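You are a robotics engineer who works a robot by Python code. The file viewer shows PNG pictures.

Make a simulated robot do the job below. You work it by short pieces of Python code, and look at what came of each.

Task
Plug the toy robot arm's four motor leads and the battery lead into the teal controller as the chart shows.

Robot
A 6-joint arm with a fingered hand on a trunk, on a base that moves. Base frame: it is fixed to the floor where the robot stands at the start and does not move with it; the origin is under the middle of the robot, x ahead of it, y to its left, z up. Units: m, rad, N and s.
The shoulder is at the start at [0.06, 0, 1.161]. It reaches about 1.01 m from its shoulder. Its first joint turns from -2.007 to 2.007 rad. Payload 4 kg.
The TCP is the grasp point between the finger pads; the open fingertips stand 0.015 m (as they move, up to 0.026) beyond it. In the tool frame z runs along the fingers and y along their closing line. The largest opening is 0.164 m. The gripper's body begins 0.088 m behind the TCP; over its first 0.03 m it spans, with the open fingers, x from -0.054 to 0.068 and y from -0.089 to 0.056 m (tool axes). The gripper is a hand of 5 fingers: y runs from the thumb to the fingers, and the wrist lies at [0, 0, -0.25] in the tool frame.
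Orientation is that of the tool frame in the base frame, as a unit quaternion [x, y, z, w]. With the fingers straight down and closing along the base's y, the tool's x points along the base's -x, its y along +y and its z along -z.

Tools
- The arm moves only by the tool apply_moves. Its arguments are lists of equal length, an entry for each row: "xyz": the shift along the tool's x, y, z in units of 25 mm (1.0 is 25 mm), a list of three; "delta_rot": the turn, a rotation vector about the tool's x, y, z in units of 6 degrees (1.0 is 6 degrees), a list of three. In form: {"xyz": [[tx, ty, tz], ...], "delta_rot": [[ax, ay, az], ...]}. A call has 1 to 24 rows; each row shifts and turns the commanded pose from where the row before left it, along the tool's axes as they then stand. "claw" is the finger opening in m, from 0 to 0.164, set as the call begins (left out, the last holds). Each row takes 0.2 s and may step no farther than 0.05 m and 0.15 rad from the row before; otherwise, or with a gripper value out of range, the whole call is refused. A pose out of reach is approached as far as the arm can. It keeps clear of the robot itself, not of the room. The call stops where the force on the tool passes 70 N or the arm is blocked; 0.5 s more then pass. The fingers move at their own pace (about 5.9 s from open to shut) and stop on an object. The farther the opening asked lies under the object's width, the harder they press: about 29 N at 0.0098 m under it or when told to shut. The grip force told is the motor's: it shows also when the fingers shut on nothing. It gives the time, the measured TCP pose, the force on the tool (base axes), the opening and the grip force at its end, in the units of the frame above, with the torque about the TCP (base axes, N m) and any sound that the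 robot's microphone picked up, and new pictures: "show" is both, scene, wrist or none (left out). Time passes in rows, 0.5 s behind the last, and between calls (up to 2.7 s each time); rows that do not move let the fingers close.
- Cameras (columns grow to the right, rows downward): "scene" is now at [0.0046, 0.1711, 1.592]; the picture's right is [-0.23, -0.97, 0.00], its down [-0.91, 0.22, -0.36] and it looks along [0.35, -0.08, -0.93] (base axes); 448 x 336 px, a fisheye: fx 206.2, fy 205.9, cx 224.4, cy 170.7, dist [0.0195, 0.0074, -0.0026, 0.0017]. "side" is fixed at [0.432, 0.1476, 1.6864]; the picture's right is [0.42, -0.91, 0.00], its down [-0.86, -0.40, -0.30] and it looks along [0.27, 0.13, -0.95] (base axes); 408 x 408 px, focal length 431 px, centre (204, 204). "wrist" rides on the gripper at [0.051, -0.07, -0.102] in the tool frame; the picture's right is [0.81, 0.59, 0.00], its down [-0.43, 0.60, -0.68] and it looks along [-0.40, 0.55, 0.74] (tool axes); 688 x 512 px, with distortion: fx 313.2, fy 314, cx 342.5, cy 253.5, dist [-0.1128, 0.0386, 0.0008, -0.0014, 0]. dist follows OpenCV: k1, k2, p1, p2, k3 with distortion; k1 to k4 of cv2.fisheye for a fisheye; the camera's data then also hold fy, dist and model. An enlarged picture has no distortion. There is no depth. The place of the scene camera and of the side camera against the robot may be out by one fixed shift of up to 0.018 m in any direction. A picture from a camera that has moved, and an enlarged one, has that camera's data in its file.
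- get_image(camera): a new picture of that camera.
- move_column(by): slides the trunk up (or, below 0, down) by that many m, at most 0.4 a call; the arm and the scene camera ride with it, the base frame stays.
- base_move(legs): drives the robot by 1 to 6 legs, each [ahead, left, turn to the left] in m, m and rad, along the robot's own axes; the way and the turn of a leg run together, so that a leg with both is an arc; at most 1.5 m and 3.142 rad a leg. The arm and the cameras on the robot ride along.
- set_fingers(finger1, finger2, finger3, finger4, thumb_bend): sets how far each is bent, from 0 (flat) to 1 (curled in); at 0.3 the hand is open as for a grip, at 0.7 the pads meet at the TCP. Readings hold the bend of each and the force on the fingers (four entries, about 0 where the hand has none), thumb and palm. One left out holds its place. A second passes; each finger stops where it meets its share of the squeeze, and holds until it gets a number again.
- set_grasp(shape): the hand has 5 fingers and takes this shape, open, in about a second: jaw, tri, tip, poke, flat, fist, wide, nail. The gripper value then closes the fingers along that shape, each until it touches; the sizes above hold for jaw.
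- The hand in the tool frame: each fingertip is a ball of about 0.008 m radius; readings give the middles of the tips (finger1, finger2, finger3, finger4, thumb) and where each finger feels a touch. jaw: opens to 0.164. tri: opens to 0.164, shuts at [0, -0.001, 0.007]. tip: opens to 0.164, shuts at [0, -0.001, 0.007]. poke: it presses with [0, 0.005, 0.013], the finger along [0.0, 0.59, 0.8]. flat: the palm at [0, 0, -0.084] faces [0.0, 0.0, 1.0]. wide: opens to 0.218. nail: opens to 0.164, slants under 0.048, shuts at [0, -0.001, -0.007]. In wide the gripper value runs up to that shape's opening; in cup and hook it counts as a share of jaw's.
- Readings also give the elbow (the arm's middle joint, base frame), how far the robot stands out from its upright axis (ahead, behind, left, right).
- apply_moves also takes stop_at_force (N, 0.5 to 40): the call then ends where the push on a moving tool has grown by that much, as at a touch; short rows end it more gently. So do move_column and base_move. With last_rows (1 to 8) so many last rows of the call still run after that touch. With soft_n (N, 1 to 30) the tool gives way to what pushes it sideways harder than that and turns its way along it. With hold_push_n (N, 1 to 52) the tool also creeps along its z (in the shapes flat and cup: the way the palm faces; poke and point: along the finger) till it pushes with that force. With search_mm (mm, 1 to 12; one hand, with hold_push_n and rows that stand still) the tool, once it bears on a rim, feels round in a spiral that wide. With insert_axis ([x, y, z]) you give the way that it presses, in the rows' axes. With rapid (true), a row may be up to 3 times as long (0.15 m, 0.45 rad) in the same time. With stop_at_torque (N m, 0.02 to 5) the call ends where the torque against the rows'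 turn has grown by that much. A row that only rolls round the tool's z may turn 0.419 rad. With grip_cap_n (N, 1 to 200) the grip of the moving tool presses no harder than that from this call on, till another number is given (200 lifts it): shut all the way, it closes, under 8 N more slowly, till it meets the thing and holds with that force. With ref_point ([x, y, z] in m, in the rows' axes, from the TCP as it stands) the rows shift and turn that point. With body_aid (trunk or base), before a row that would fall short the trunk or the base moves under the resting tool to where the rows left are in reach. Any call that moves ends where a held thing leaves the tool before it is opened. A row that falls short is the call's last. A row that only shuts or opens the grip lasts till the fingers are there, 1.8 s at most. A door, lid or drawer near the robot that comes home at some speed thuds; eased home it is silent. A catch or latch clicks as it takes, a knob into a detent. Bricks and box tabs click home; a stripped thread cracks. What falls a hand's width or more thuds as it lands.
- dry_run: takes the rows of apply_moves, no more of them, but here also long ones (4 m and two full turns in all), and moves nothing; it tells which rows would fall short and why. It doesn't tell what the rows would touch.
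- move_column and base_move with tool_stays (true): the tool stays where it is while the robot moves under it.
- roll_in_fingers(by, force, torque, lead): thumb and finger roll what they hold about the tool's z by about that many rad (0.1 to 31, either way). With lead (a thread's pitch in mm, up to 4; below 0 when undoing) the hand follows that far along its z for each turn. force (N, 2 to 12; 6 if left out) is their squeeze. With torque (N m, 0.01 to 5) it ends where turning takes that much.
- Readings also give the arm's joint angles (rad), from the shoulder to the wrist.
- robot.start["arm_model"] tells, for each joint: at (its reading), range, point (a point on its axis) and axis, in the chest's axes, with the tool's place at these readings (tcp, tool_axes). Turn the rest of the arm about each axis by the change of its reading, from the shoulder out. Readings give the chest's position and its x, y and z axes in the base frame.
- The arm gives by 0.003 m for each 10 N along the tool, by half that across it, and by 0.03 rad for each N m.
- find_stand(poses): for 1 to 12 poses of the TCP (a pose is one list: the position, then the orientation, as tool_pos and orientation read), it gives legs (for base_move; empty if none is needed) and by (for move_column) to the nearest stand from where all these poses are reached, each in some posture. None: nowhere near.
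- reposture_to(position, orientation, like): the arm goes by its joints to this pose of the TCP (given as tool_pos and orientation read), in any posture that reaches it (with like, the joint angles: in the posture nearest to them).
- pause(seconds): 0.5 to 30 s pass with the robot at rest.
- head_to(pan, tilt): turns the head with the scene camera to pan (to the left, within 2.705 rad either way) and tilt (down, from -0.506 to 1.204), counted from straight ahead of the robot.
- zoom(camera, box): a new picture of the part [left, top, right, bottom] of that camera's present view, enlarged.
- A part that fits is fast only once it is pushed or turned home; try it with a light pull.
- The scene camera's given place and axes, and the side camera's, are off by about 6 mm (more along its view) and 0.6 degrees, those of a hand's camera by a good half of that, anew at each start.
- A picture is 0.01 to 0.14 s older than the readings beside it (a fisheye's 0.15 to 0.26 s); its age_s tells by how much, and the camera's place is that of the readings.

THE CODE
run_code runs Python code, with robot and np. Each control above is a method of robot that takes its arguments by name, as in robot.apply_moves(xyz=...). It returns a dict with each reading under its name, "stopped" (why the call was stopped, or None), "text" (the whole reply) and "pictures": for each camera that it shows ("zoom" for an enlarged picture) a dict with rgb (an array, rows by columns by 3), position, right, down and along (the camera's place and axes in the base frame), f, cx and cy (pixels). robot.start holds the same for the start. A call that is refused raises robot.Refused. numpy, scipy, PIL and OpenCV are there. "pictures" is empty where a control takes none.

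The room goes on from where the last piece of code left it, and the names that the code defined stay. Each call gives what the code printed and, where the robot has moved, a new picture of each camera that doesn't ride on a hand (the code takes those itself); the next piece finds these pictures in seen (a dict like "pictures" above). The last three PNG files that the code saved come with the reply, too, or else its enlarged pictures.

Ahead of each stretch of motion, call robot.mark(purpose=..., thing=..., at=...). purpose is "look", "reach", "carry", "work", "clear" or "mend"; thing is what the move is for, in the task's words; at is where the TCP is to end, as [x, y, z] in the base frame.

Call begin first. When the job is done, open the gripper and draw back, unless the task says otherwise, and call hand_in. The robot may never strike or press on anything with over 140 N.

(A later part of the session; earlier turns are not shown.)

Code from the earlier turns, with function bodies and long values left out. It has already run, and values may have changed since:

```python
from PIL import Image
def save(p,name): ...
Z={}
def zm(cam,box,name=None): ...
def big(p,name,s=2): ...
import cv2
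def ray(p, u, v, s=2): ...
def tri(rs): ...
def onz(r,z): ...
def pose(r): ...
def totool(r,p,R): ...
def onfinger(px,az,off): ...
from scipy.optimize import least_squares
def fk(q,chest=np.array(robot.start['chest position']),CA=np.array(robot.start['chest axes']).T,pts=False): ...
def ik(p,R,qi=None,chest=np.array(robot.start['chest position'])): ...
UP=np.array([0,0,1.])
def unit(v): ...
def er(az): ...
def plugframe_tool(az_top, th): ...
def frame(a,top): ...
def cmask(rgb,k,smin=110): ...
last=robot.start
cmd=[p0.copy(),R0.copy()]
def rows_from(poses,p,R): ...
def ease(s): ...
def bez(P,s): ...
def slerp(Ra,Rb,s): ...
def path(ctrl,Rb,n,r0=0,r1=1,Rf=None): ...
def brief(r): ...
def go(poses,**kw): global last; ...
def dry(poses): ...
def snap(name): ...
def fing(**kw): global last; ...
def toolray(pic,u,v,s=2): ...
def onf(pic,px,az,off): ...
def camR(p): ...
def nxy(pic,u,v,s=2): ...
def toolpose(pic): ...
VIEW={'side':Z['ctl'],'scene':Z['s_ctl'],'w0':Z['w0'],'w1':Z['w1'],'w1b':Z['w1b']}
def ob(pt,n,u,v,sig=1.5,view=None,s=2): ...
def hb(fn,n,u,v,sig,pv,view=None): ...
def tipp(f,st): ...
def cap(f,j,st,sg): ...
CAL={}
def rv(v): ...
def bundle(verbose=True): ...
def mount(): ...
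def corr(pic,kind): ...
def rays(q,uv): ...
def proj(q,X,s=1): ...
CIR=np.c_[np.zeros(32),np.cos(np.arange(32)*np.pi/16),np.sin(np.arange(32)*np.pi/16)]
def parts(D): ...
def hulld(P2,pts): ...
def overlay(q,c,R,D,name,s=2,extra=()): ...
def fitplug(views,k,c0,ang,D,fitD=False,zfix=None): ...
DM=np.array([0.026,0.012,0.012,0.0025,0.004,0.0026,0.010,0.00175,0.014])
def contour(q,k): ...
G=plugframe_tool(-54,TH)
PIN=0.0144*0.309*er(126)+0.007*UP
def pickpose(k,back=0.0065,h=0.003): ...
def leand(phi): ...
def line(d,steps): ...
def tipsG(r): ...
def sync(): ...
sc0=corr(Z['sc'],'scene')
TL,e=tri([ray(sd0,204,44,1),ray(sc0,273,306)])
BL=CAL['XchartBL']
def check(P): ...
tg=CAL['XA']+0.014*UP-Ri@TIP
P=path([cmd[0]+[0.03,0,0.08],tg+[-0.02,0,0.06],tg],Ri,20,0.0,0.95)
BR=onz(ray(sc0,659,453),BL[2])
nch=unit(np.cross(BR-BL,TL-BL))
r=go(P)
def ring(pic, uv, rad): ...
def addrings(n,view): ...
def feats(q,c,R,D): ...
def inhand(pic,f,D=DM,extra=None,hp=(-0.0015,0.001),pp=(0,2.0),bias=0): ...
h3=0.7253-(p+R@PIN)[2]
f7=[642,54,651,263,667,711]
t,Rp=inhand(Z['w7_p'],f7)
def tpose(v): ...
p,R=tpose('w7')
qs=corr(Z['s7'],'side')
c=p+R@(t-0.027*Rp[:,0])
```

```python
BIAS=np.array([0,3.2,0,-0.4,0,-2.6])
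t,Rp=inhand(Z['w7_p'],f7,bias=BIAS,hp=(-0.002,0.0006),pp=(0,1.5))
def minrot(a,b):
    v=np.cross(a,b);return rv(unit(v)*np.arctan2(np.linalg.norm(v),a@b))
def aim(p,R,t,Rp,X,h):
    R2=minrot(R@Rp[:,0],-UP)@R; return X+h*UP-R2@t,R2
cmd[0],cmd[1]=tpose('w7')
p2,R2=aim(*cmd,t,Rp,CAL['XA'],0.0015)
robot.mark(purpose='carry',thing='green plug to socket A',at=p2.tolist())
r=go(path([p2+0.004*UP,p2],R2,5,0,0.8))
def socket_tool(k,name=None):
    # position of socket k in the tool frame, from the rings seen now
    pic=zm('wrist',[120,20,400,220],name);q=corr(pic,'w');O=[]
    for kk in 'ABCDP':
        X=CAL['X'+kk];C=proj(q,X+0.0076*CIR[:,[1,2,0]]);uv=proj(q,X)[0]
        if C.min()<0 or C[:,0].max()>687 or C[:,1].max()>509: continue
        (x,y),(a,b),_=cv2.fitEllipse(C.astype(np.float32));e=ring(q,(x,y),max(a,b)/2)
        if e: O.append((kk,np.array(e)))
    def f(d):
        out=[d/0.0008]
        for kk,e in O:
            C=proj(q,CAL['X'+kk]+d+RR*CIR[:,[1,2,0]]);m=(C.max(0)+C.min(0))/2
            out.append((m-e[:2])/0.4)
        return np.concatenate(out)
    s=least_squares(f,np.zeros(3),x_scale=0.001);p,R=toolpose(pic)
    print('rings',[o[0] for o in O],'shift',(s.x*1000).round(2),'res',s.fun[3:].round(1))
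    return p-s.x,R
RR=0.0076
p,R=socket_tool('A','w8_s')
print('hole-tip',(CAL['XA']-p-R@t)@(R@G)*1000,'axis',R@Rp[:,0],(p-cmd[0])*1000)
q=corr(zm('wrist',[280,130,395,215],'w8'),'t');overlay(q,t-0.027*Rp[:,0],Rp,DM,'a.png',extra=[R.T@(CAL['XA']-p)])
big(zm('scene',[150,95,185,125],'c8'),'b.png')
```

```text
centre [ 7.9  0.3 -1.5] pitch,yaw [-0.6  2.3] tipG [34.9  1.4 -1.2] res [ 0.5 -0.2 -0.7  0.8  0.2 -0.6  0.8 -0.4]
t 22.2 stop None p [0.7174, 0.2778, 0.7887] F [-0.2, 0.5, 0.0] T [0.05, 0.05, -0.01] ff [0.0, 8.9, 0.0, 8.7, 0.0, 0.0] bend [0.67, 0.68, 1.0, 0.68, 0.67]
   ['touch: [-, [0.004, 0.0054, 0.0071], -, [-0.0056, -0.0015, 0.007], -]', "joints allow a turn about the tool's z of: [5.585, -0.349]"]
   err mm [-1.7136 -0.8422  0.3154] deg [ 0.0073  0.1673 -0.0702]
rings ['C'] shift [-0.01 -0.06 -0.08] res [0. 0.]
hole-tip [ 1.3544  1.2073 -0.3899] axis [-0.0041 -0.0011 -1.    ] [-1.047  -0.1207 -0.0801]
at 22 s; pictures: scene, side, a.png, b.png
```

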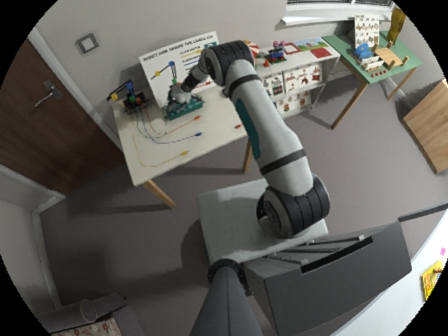

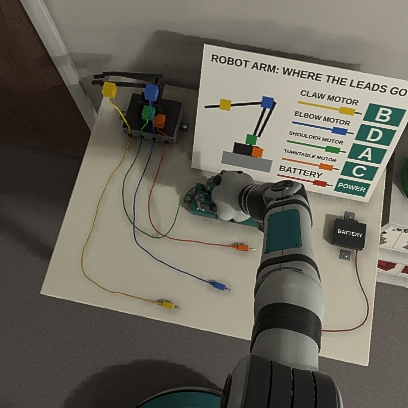

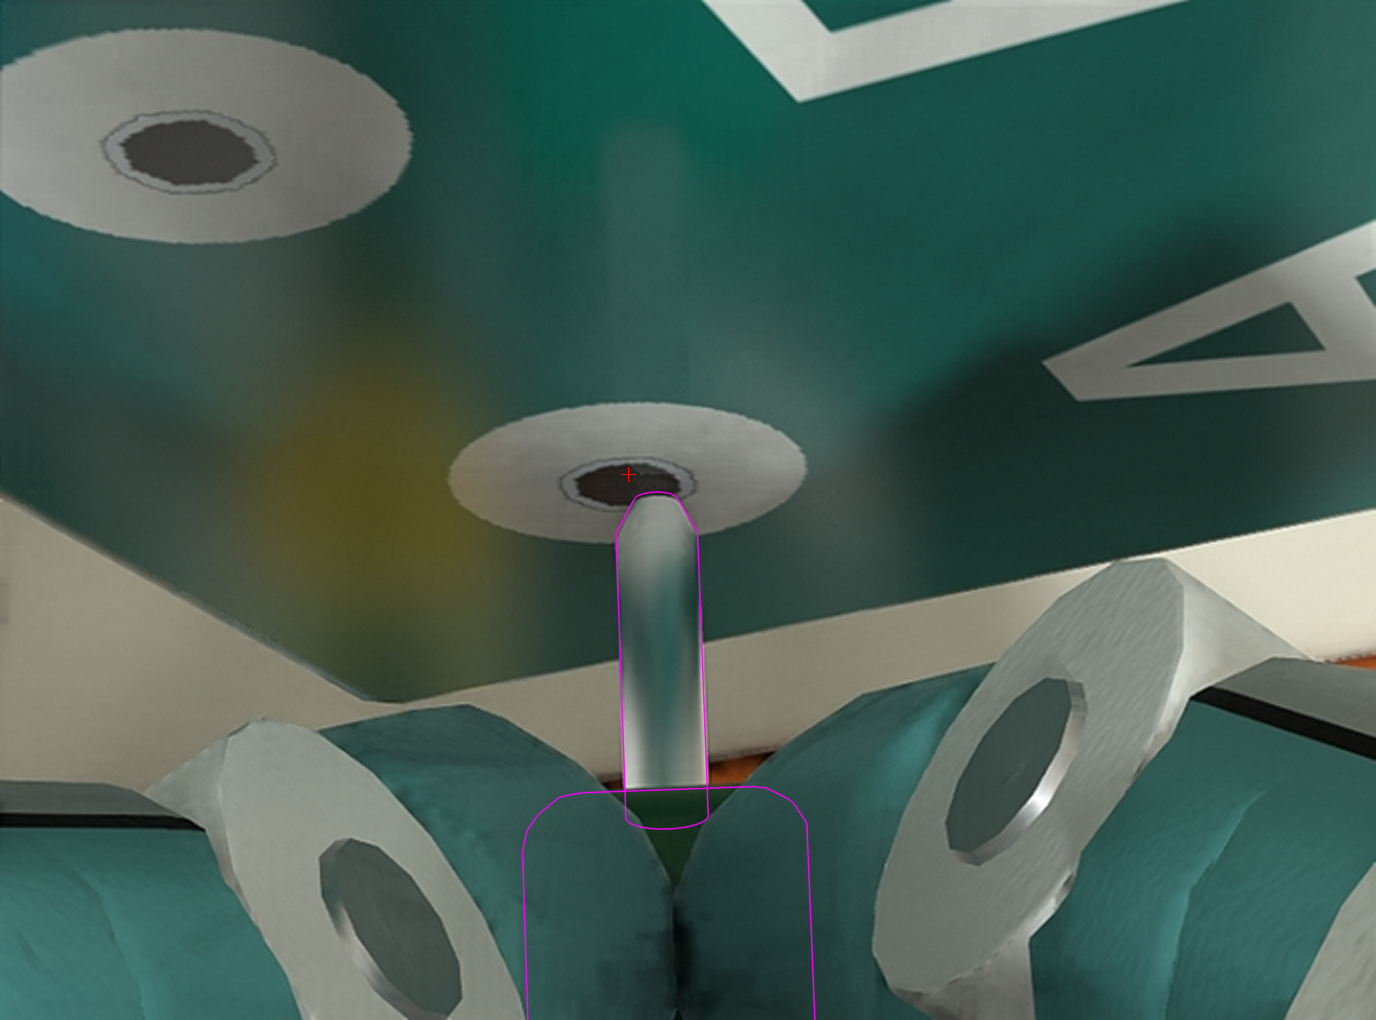

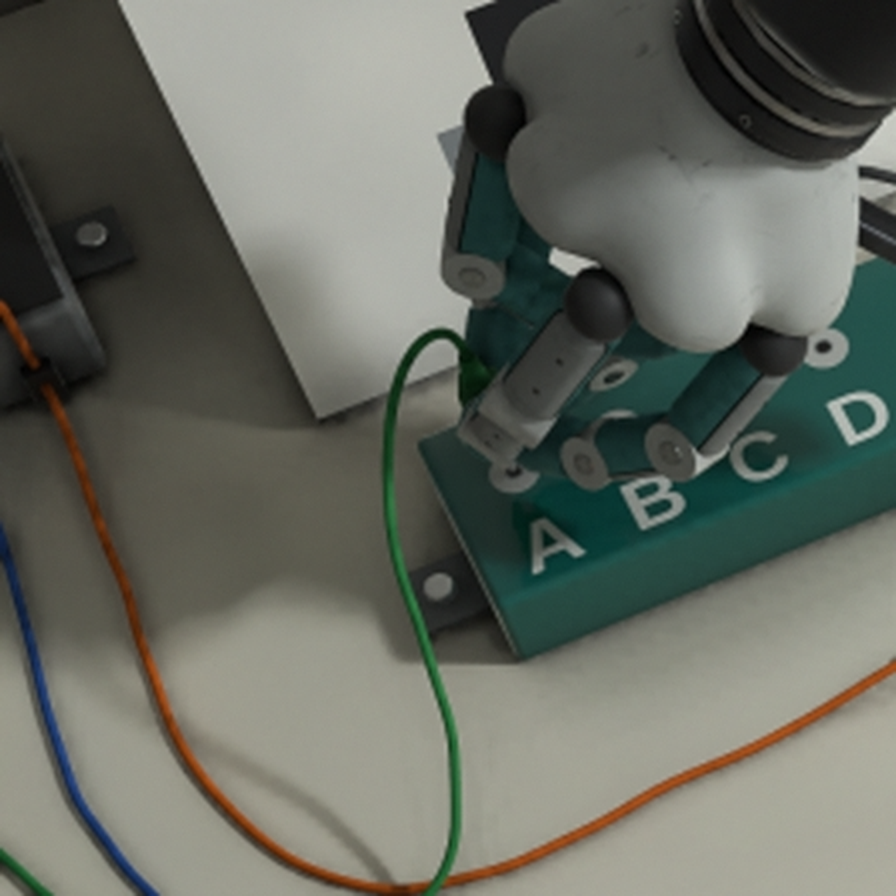

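```python
cmd[0],cmd[1]=p,R
d=CAL['XA']-p-R@t;dxy=d*[1,1,0]
robot.mark(purpose='work',thing='green plug into socket A',at=(p+d-0.014*UP).tolist())
P=[(p+dxy,R),(p+dxy-0.0004*UP,R)]+[(p+dxy-z*UP,R) for z in np.arange(0.0015,0.0165,0.0015)]
r=go(P,stop_at_force=6)
def look(k,name):
    global p,R
    print(tipsG(last))
    p,R=socket_tool(k,name+'_s')
    print('hole-tip',(CAL['X'+k]-p-R@t)@(R@G)*1000,'axis',R@Rp[:,0],(p-cmd[0])*1000)
    D=DR if k=='P' else DM
    q=corr(zm('wrist',[270,140,410,265],name),'t');overlay(q,t-(D[0]/2+D[8])*Rp[:,0],Rp,D,'a.png',extra=[R.T@(CAL['X'+k]-p)])
look('A','w9')
big(zm('scene',[150,95,185,125],'c9'),'b.png');big(zm('side',[170,160,238,228],'s9'),'c.png')
```

```text
t 24.8 stop stopped in row 10: the force on the tool changed by as much as was asked; the commanded pose now lies on the row's line, as far along as the tool got p [0.719, 0.2773, 0.7796] F [-1.2, -1.2, 2.1] T [0.01, -0.02, 0.0] ff [0.0, 9.8, 0.0, 8.9, 0.0, 0.0] bend [0.67, 0.68, 1.0, 0.68, 0.67]
   ['touch: [-, [0.0039, 0.005, 0.0072], -, [-0.0065, -0.0018, 0.0073], -]', "joints allow a turn about the tool's z of: [5.585, -0.349]", "stopped in row 10: the force on the tool changed by as much as was asked; the commanded pose now lies on the row's line, as far along as the tool got"]
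   err mm [0. 0. 0.] deg [0. 0. 0.]
[[ 10.5  -8.2  13. ]
 [  1.8 -11.5   1.4]
 [-24.8   1.4  54.3]
 [  0.9  12.2   1.2]
 [  9.5   8.6  11.8]]
rings ['C'] shift [ 0.71 -0.14  0.41] res [ 0.1 -0. ]
hole-tip [-7.2584 -1.2946 -0.627 ] axis [-0.0018 -0.0003 -1.    ] [ 1.0459  0.6092 -0.0207]
at 25 s; pictures: scene, side, a.png, b.png, c.png
```

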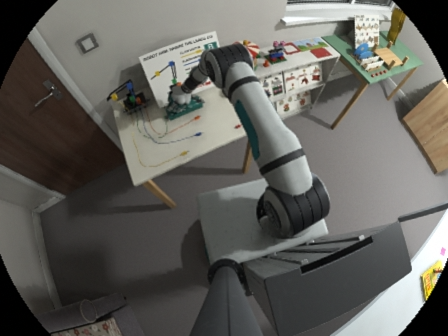

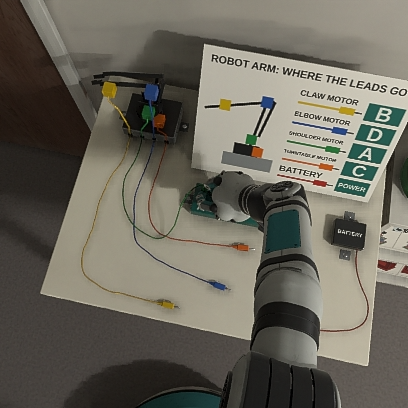

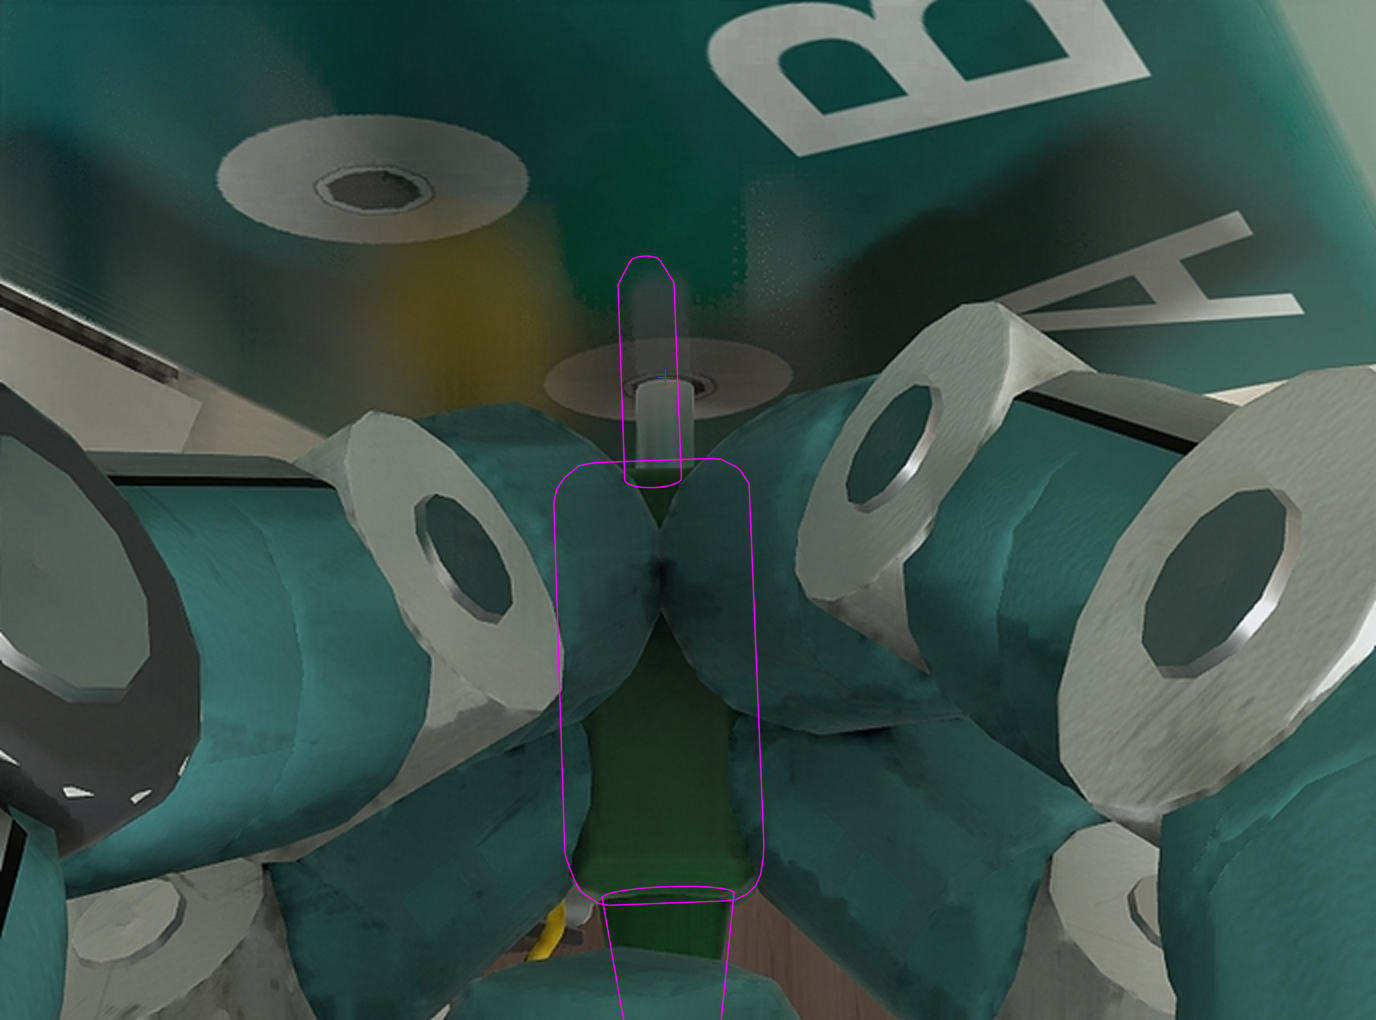

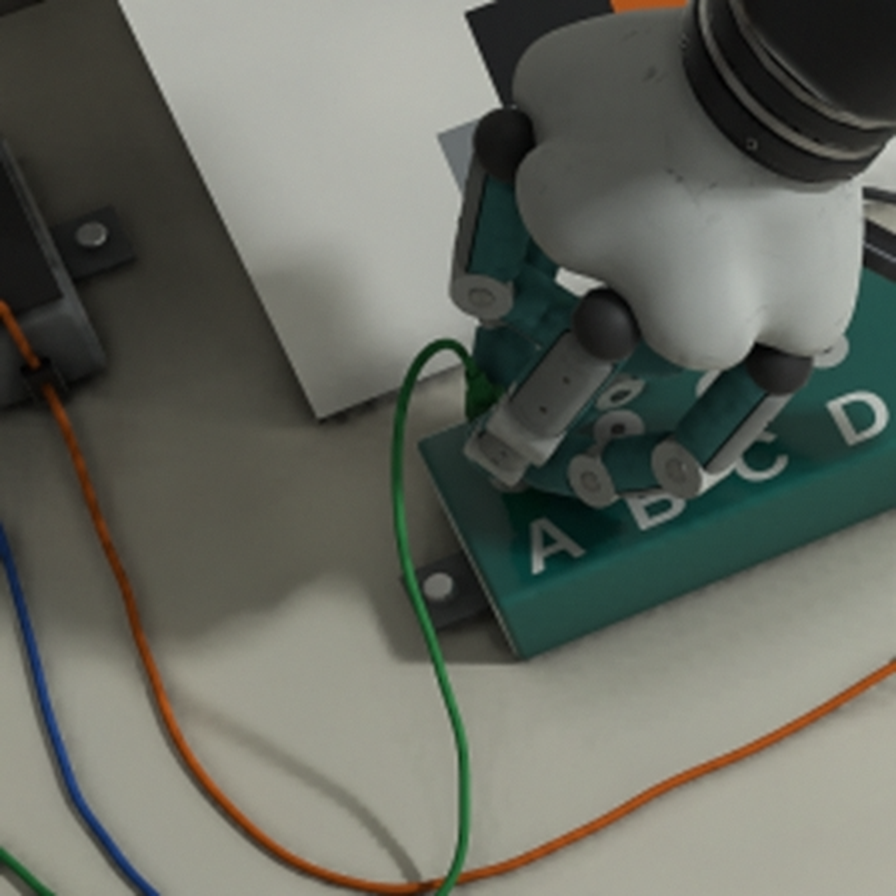

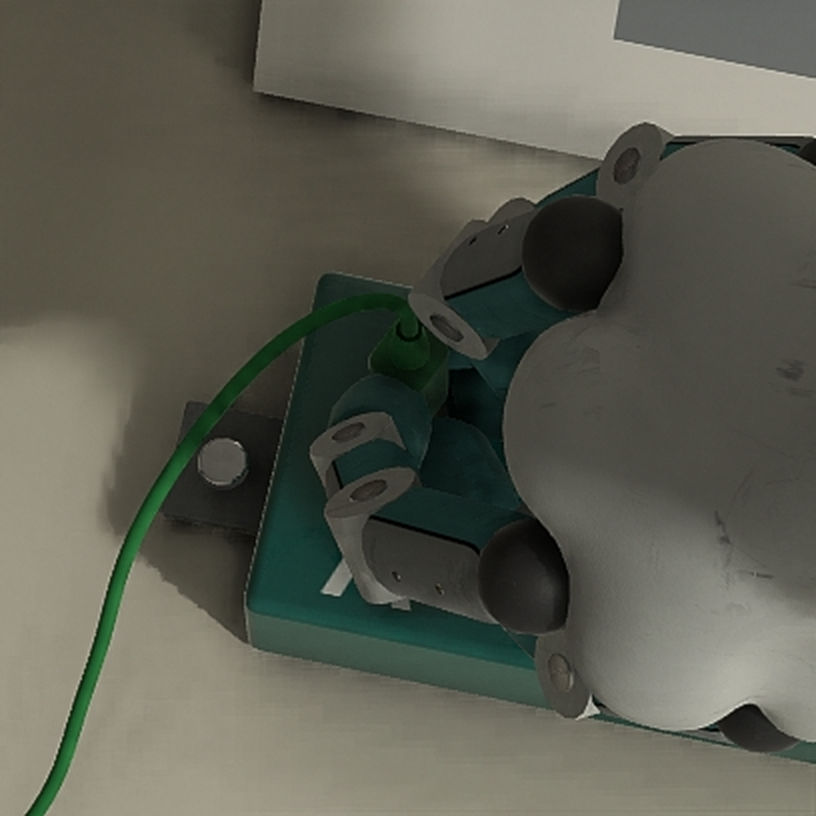

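```python
cmd[0],cmd[1]=p,R
d=CAL['XA']-p-R@t;dxy=d*[0.6,0.6,0]
P=[(p+dxy*min(1,z/0.002)-z*UP,R) for z in np.arange(0.001,0.0115,0.001)]
r=go(P,stop_at_force=13)
look('A','w10')
big(zm('scene',[150,95,185,125],'c10'),'b.png');big(zm('side',[170,160,238,228],'s10'),'c.png')
```

```text
t 27.3 stop None p [0.72, 0.2791, 0.7727] F [-2.6, -2.4, 10.2] T [0.08, 0.0, 0.03] ff [0.1, 11.8, 0.0, 9.5, 0.3, 0.0] bend [0.67, 0.68, 1.0, 0.68, 0.67]
   ['touch: [-, [0.0037, 0.0062, 0.0075], -, [-0.007, 0.0003, 0.0067], -]', "joints allow a turn about the tool's z of: [5.585, -0.349]"]
   err mm [0.4711 0.7444 4.1207] deg [ 0.0544 -0.1853 -0.0532]
[[ 10.5  -8.2  13. ]
 [  1.2 -11.5   1.1]
 [-24.8   1.4  54.3]
 [  1.   10.5   0.3]
 [  9.5   8.6  11.8]]
rings [] shift [0. 0. 0.] res []
hole-tip [-15.8644  -0.8724   1.1579] axis [ 0.0009 -0.0006 -1.    ] [0.0871 1.5468 2.4359]
at 27 s; pictures: scene, side, a.png, b.png, c.png
```

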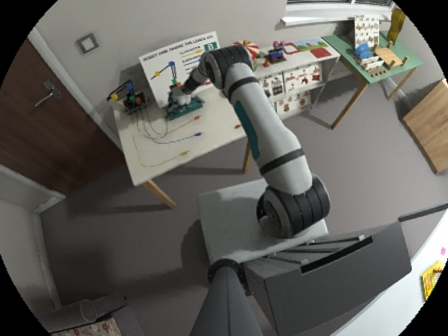

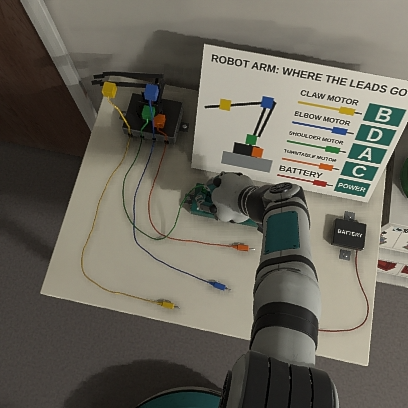

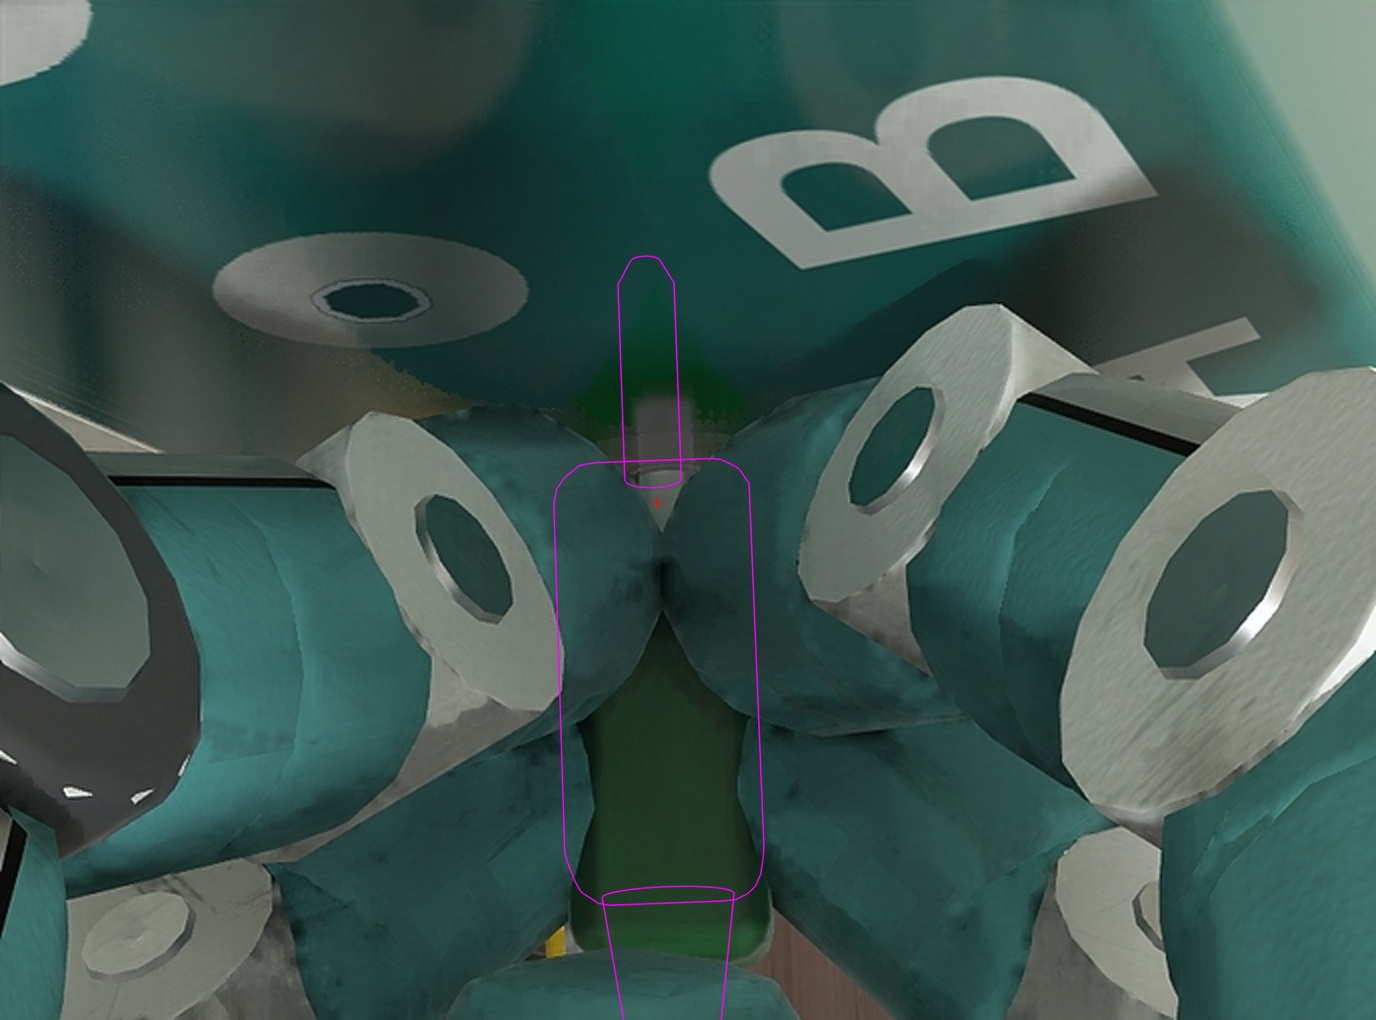

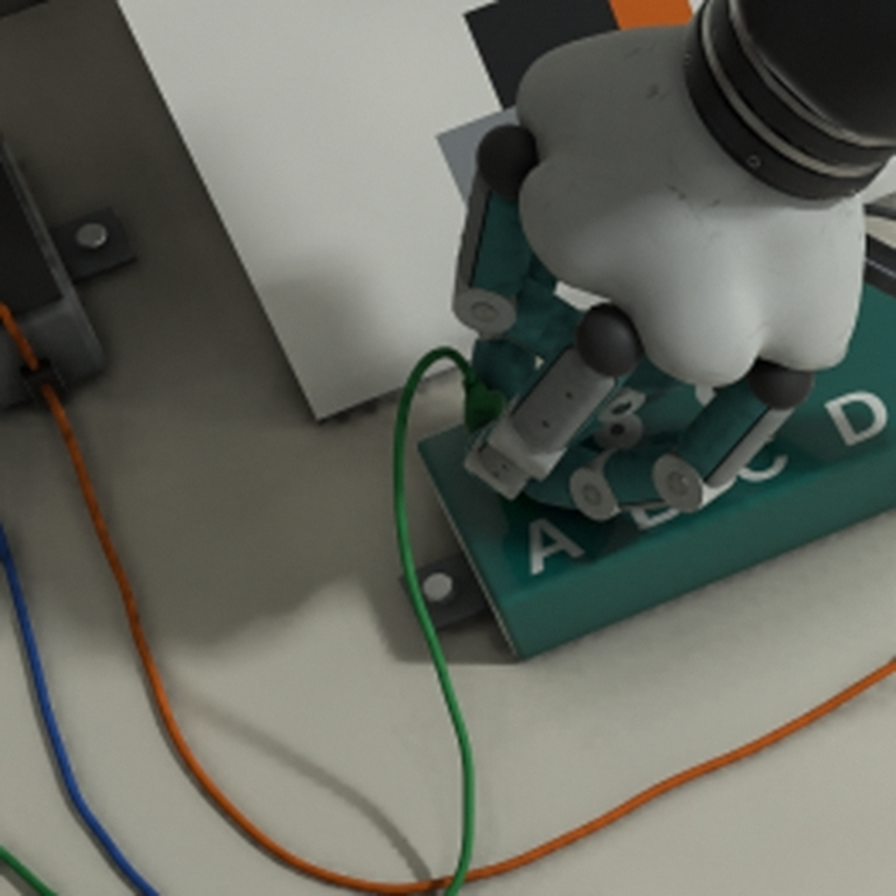

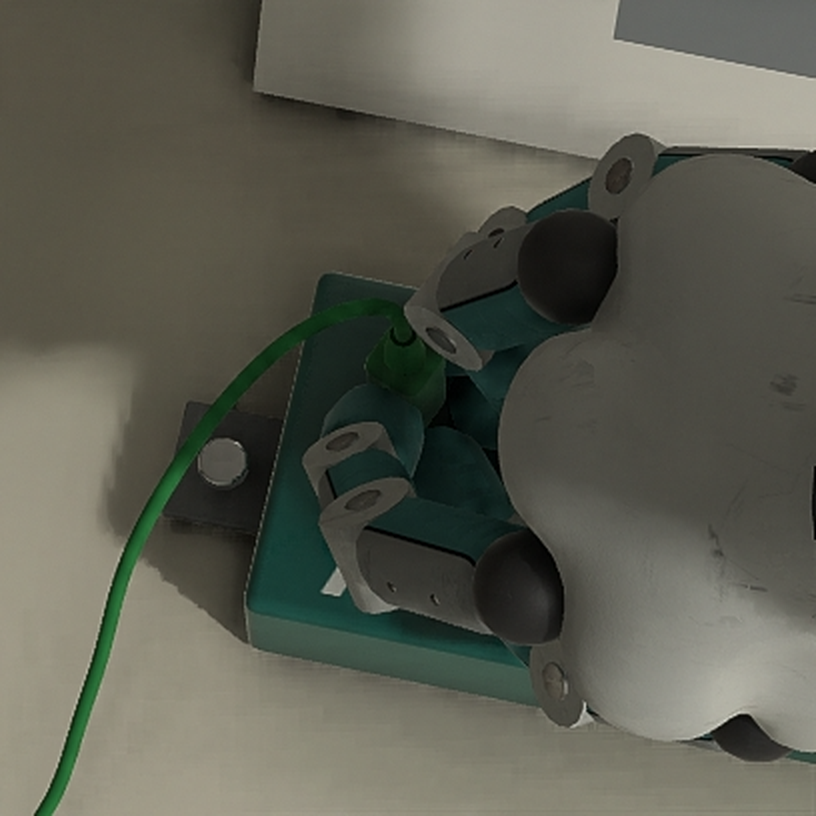

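```python
qs=corr(Z['s10'],'side')
for dd in (0.007,0.009,0.011,0.014): print(dd,proj(qs,CAL['XA']+(0.05-dd)*UP,2))
for n,px,dd in (('s9',(408,331),0.007),('s10',(402,336),0.009)):
    print((onz(ray(qs,*px),CAL['XA'][2]+0.05-dd)-CAL['XA'])@(R@G)*1000)
print(r['text'])
def crop(pic,box,name,s=6,gam=0.6):
    im=(255*(pic['rgb'][box[1]:box[3],box[0]:box[2]]/255.)**gam).astype(np.uint8)
    Image.fromarray(cv2.resize(im,None,fx=s,fy=s,interpolation=cv2.INTER_CUBIC)).save(name)
crop(Z['s10'],(150,120,270,240),'a.png',8)
crop(zm('wrist',[280,150,395,235]),(200,100,490,400),'b.png',3)
```

```text
0.007 [[408.1299 338.6743]]
0.009 [[408.1339 342.3944]]
0.011 [[408.1379 346.0995]]
0.014 [[408.1439 351.6292]]
[-43.0019  -0.4819  -1.3392]
[-40.9635  -1.2529  -2.0483]
clock: 27.3
tool_pos: [0.72, 0.2791, 0.7727]
orientation: [-0.191, 0.918, 0.325, 0.124]
force: [-2.6, -2.4, 10.2]
wrist_torque: [0.08, 0.0, 0.03]
gripper_width: 0.0017
gripper_force: 10.6
shape: fingers
bend: [0.67, 0.68, 1.0, 0.68, 0.67]
finger forces: [0.1, 11.8, 0.0, 9.5, 0.3, 0.0]
fingertips: [[0.0139, -0.0051, 0.0067], [0.0076, 0.0091, 0.0072], [0.0114, -0.018, -0.0469], [-0.0106, -0.0033, 0.0076], [-0.0007, -0.0137, 0.0067]]
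touch: [-, [0.0037, 0.0062, 0.0075], -, [-0.007, 0.0003, 0.0067], -]
joint angles: [-0.183, 1.237, 0.0, 1.178, 1.068, 0.78, -2.615]
elbow: [0.3982, 0.0628, 1.2413]
joints allow a turn about the tool's z of: [5.585, -0.349]
trunk travel left (down, up): [-0.689, 0.301]
robot x, y, heading: [-0.0044, -0.0037, -0.001]
stands out: [0.771, 0.308, 0.308, 0.308]
chest position: [0.0017, 0.0004, 1.1606]
chest axes: [[1.0, 0.0, -0.0013], [0.0, 1.0, -0.0008], [0.0013, 0.0008, 1.0]]
head pan, tilt: [-0.236, 1.201]
at 27 s; pictures: a.png, b.png
```

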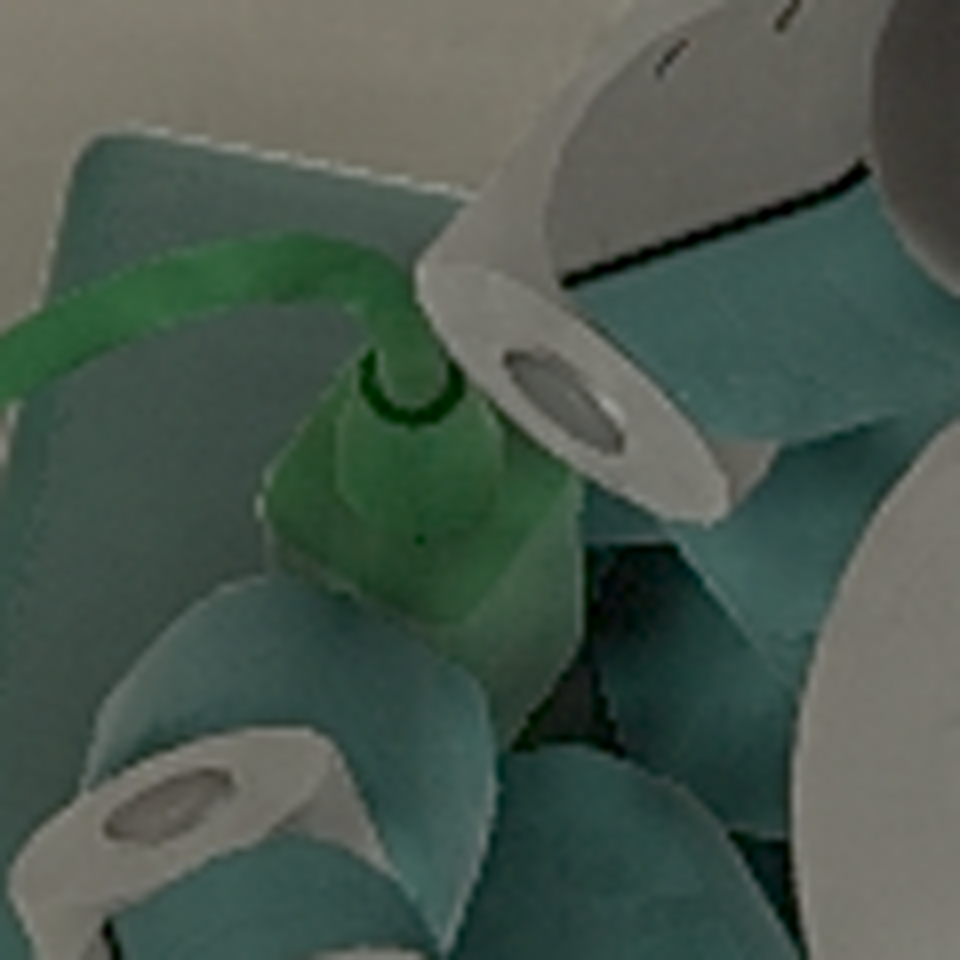

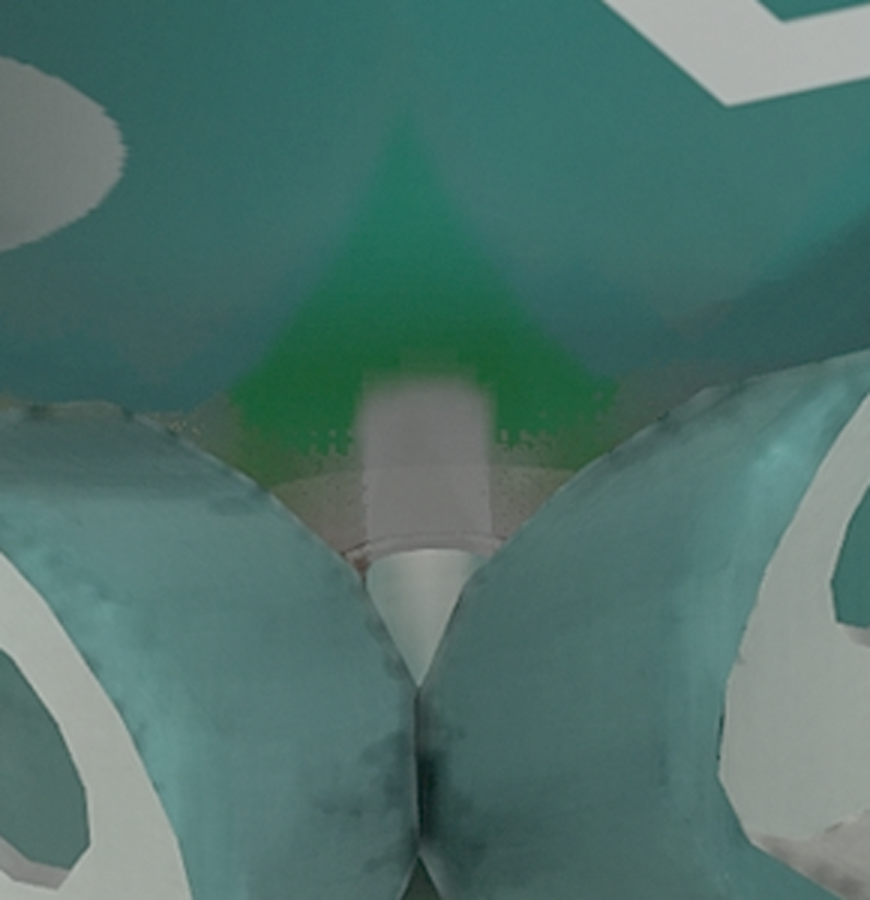

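```python
r=fing(finger2=0.88,finger4=0.88)
r=go(line([-0.0009,-0.0020,0],[1,1,1,0,0,0]))
look('A','w11')
crop(zm('side',[170,160,238,228],'s11'),(150,120,270,240),'b.png',8)
```

```text
t 28.2 stop None p [0.7201, 0.2793, 0.7725] F [-1.4, -2.9, 8.9] T [0.06, 0.03, 0.0] ff [1.1, 12.1, 0.0, 10.5, 0.0, 0.0] bend [0.67, 0.68, 1.0, 0.68, 0.67]
   ['mean force: [-1.41, -2.12, 9.12]', 'touch: [[0.0103, 0.0009, 0.0088], [0.0039, 0.006, 0.0074], -, [-0.0053, -0.0012, 0.0076], -]']
   tips [[13.9, -5.1, 6.7], [7.6, 9.1, 7.2], [11.4, -18.0, -46.9], [-10.6, -3.3, 7.6], [-0.4, -12.8, 6.5]] gf 12.0 w 0.0015
t 29.5 stop None p [0.7193, 0.2776, 0.772] F [-0.2, -0.7, 7.1] T [0.08, 0.01, 0.0] ff [0.0, 11.2, 0.2, 10.4, 0.0, 0.1] bend [0.67, 0.68, 1.0, 0.68, 0.67]
   ['mean force: [-0.25, -0.18, 7.47]', 'touch: [-, [0.004, 0.0061, 0.0069], -, [-0.007, -0.0008, 0.0071], -]', "joints allow a turn about the tool's z of: [5.585, -0.349]"]
   err mm [0.6711 1.2444 3.4207] deg [ 0.0544 -0.1853 -0.0532]
[[ 10.5  -8.2  13. ]
 [  1.2 -11.5   1.1]
 [-24.8   1.4  54.3]
 [  1.   10.5   0.3]
 [ 10.2   8.5  14. ]]
rings [] shift [0. 0. 0.] res []
hole-tip [-15.2439  -1.0392   0.7914] axis [ 0.0031  0.0012 -1.    ] [1.0252 3.1071 3.0274]
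at 30 s; pictures: scene, side, a.png, b.png
```

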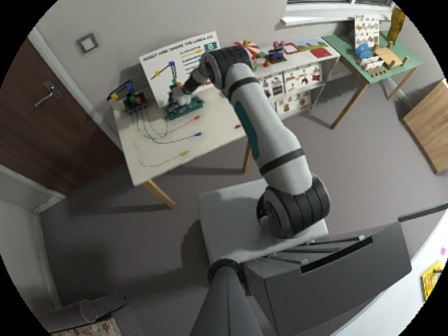

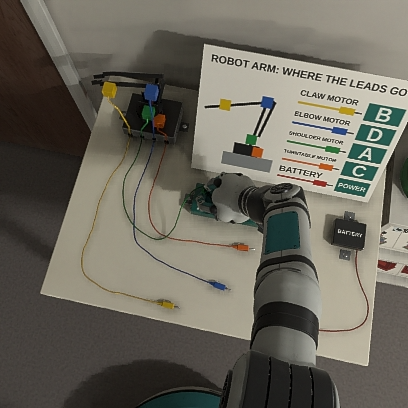

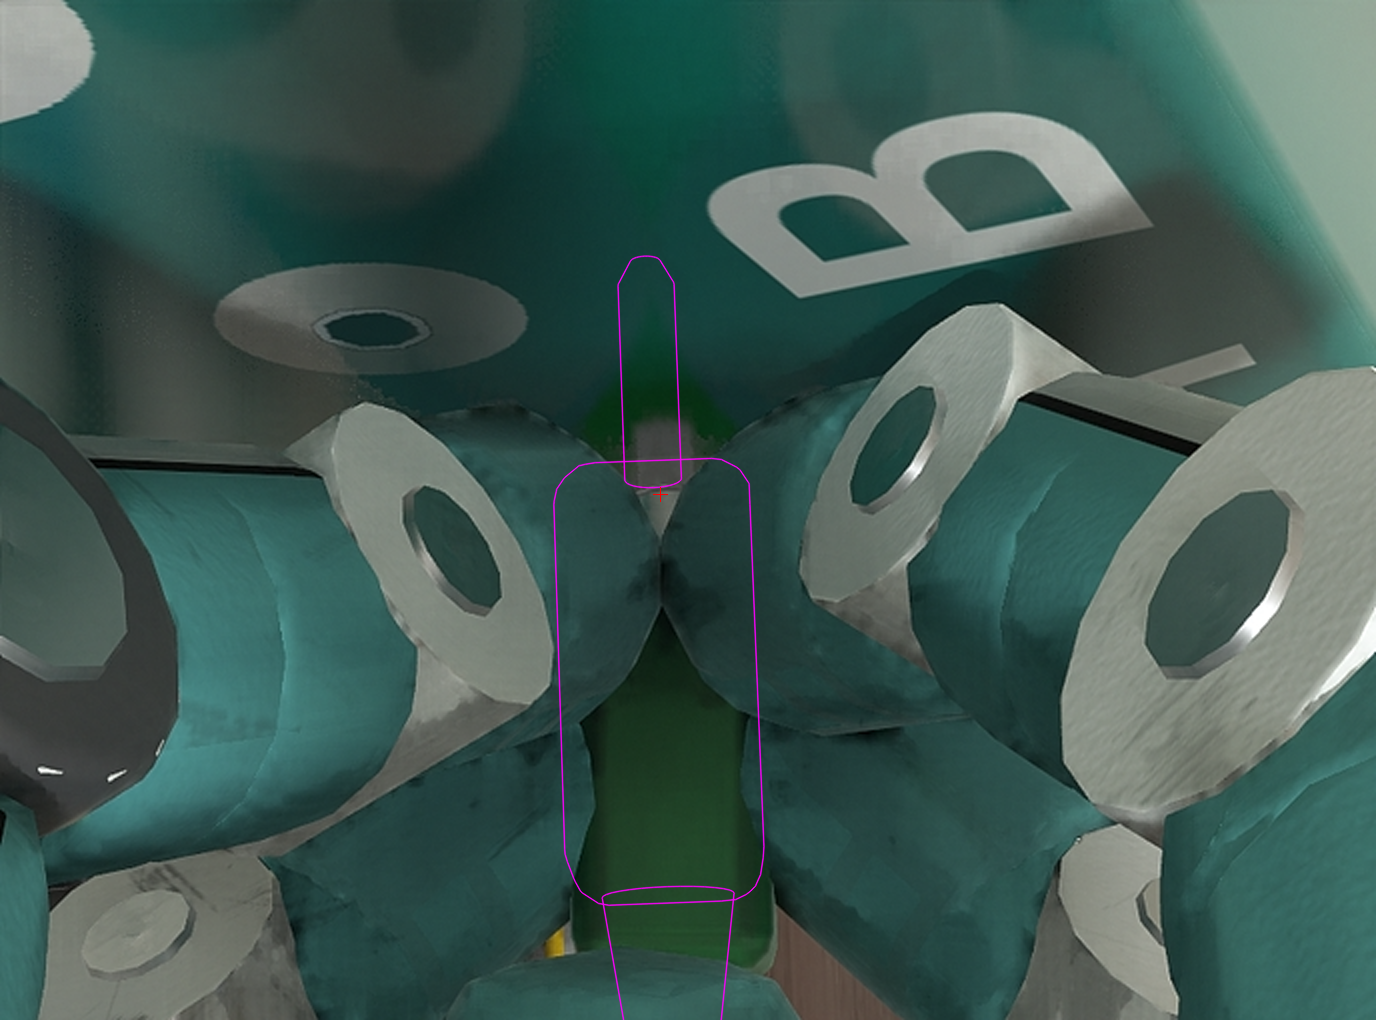

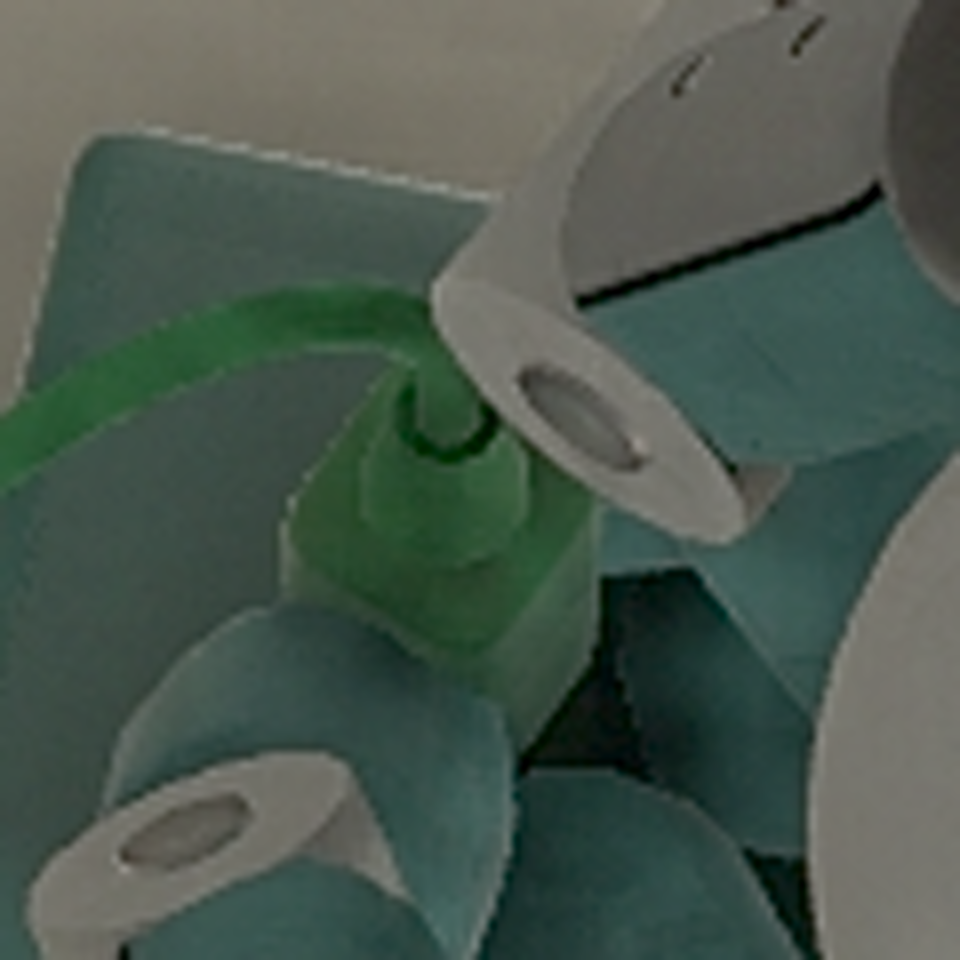

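```python
r=go(line([-0.0001,-0.0004,-0.003],[1,1,1,1,0,0]))
look('A','w12')
crop(zm('side',[170,160,238,228],'s12'),(150,120,270,240),'b.png',8)
```

```text
t 30.8 stop None p [0.7179, 0.2768, 0.7708] F [-0.4, -0.3, 9.9] T [0.08, 0.0, -0.01] ff [0.0, 11.5, 0.0, 11.0, 0.4, 0.1] bend [0.67, 0.68, 1.0, 0.68, 0.67]
   ['mean force: [-0.34, 0.21, 10.33]', 'touch: [-, [0.0036, 0.0057, 0.0068], -, [-0.007, 0.001, 0.0063], [0.0056, -0.0155, 0.0149]]', "joints allow a turn about the tool's z of: [5.585, -0.349]"]
   err mm [-0.6289  0.8444  5.2207] deg [ 0.288  -0.1928  0.1019]
[[ 10.5  -8.2  13. ]
 [  1.2 -11.5   1.1]
 [-24.8   1.4  54.3]
 [  1.   10.5   0.3]
 [  9.4   8.1  12.2]]
rings [] shift [0. 0. 0.] res []
hole-tip [-15.4865  -1.7187  -1.688 ] axis [ 0.0016  0.0036 -1.    ] [1.3246 0.8922 5.704 ]
at 31 s; pictures: scene, side, a.png, b.png
```

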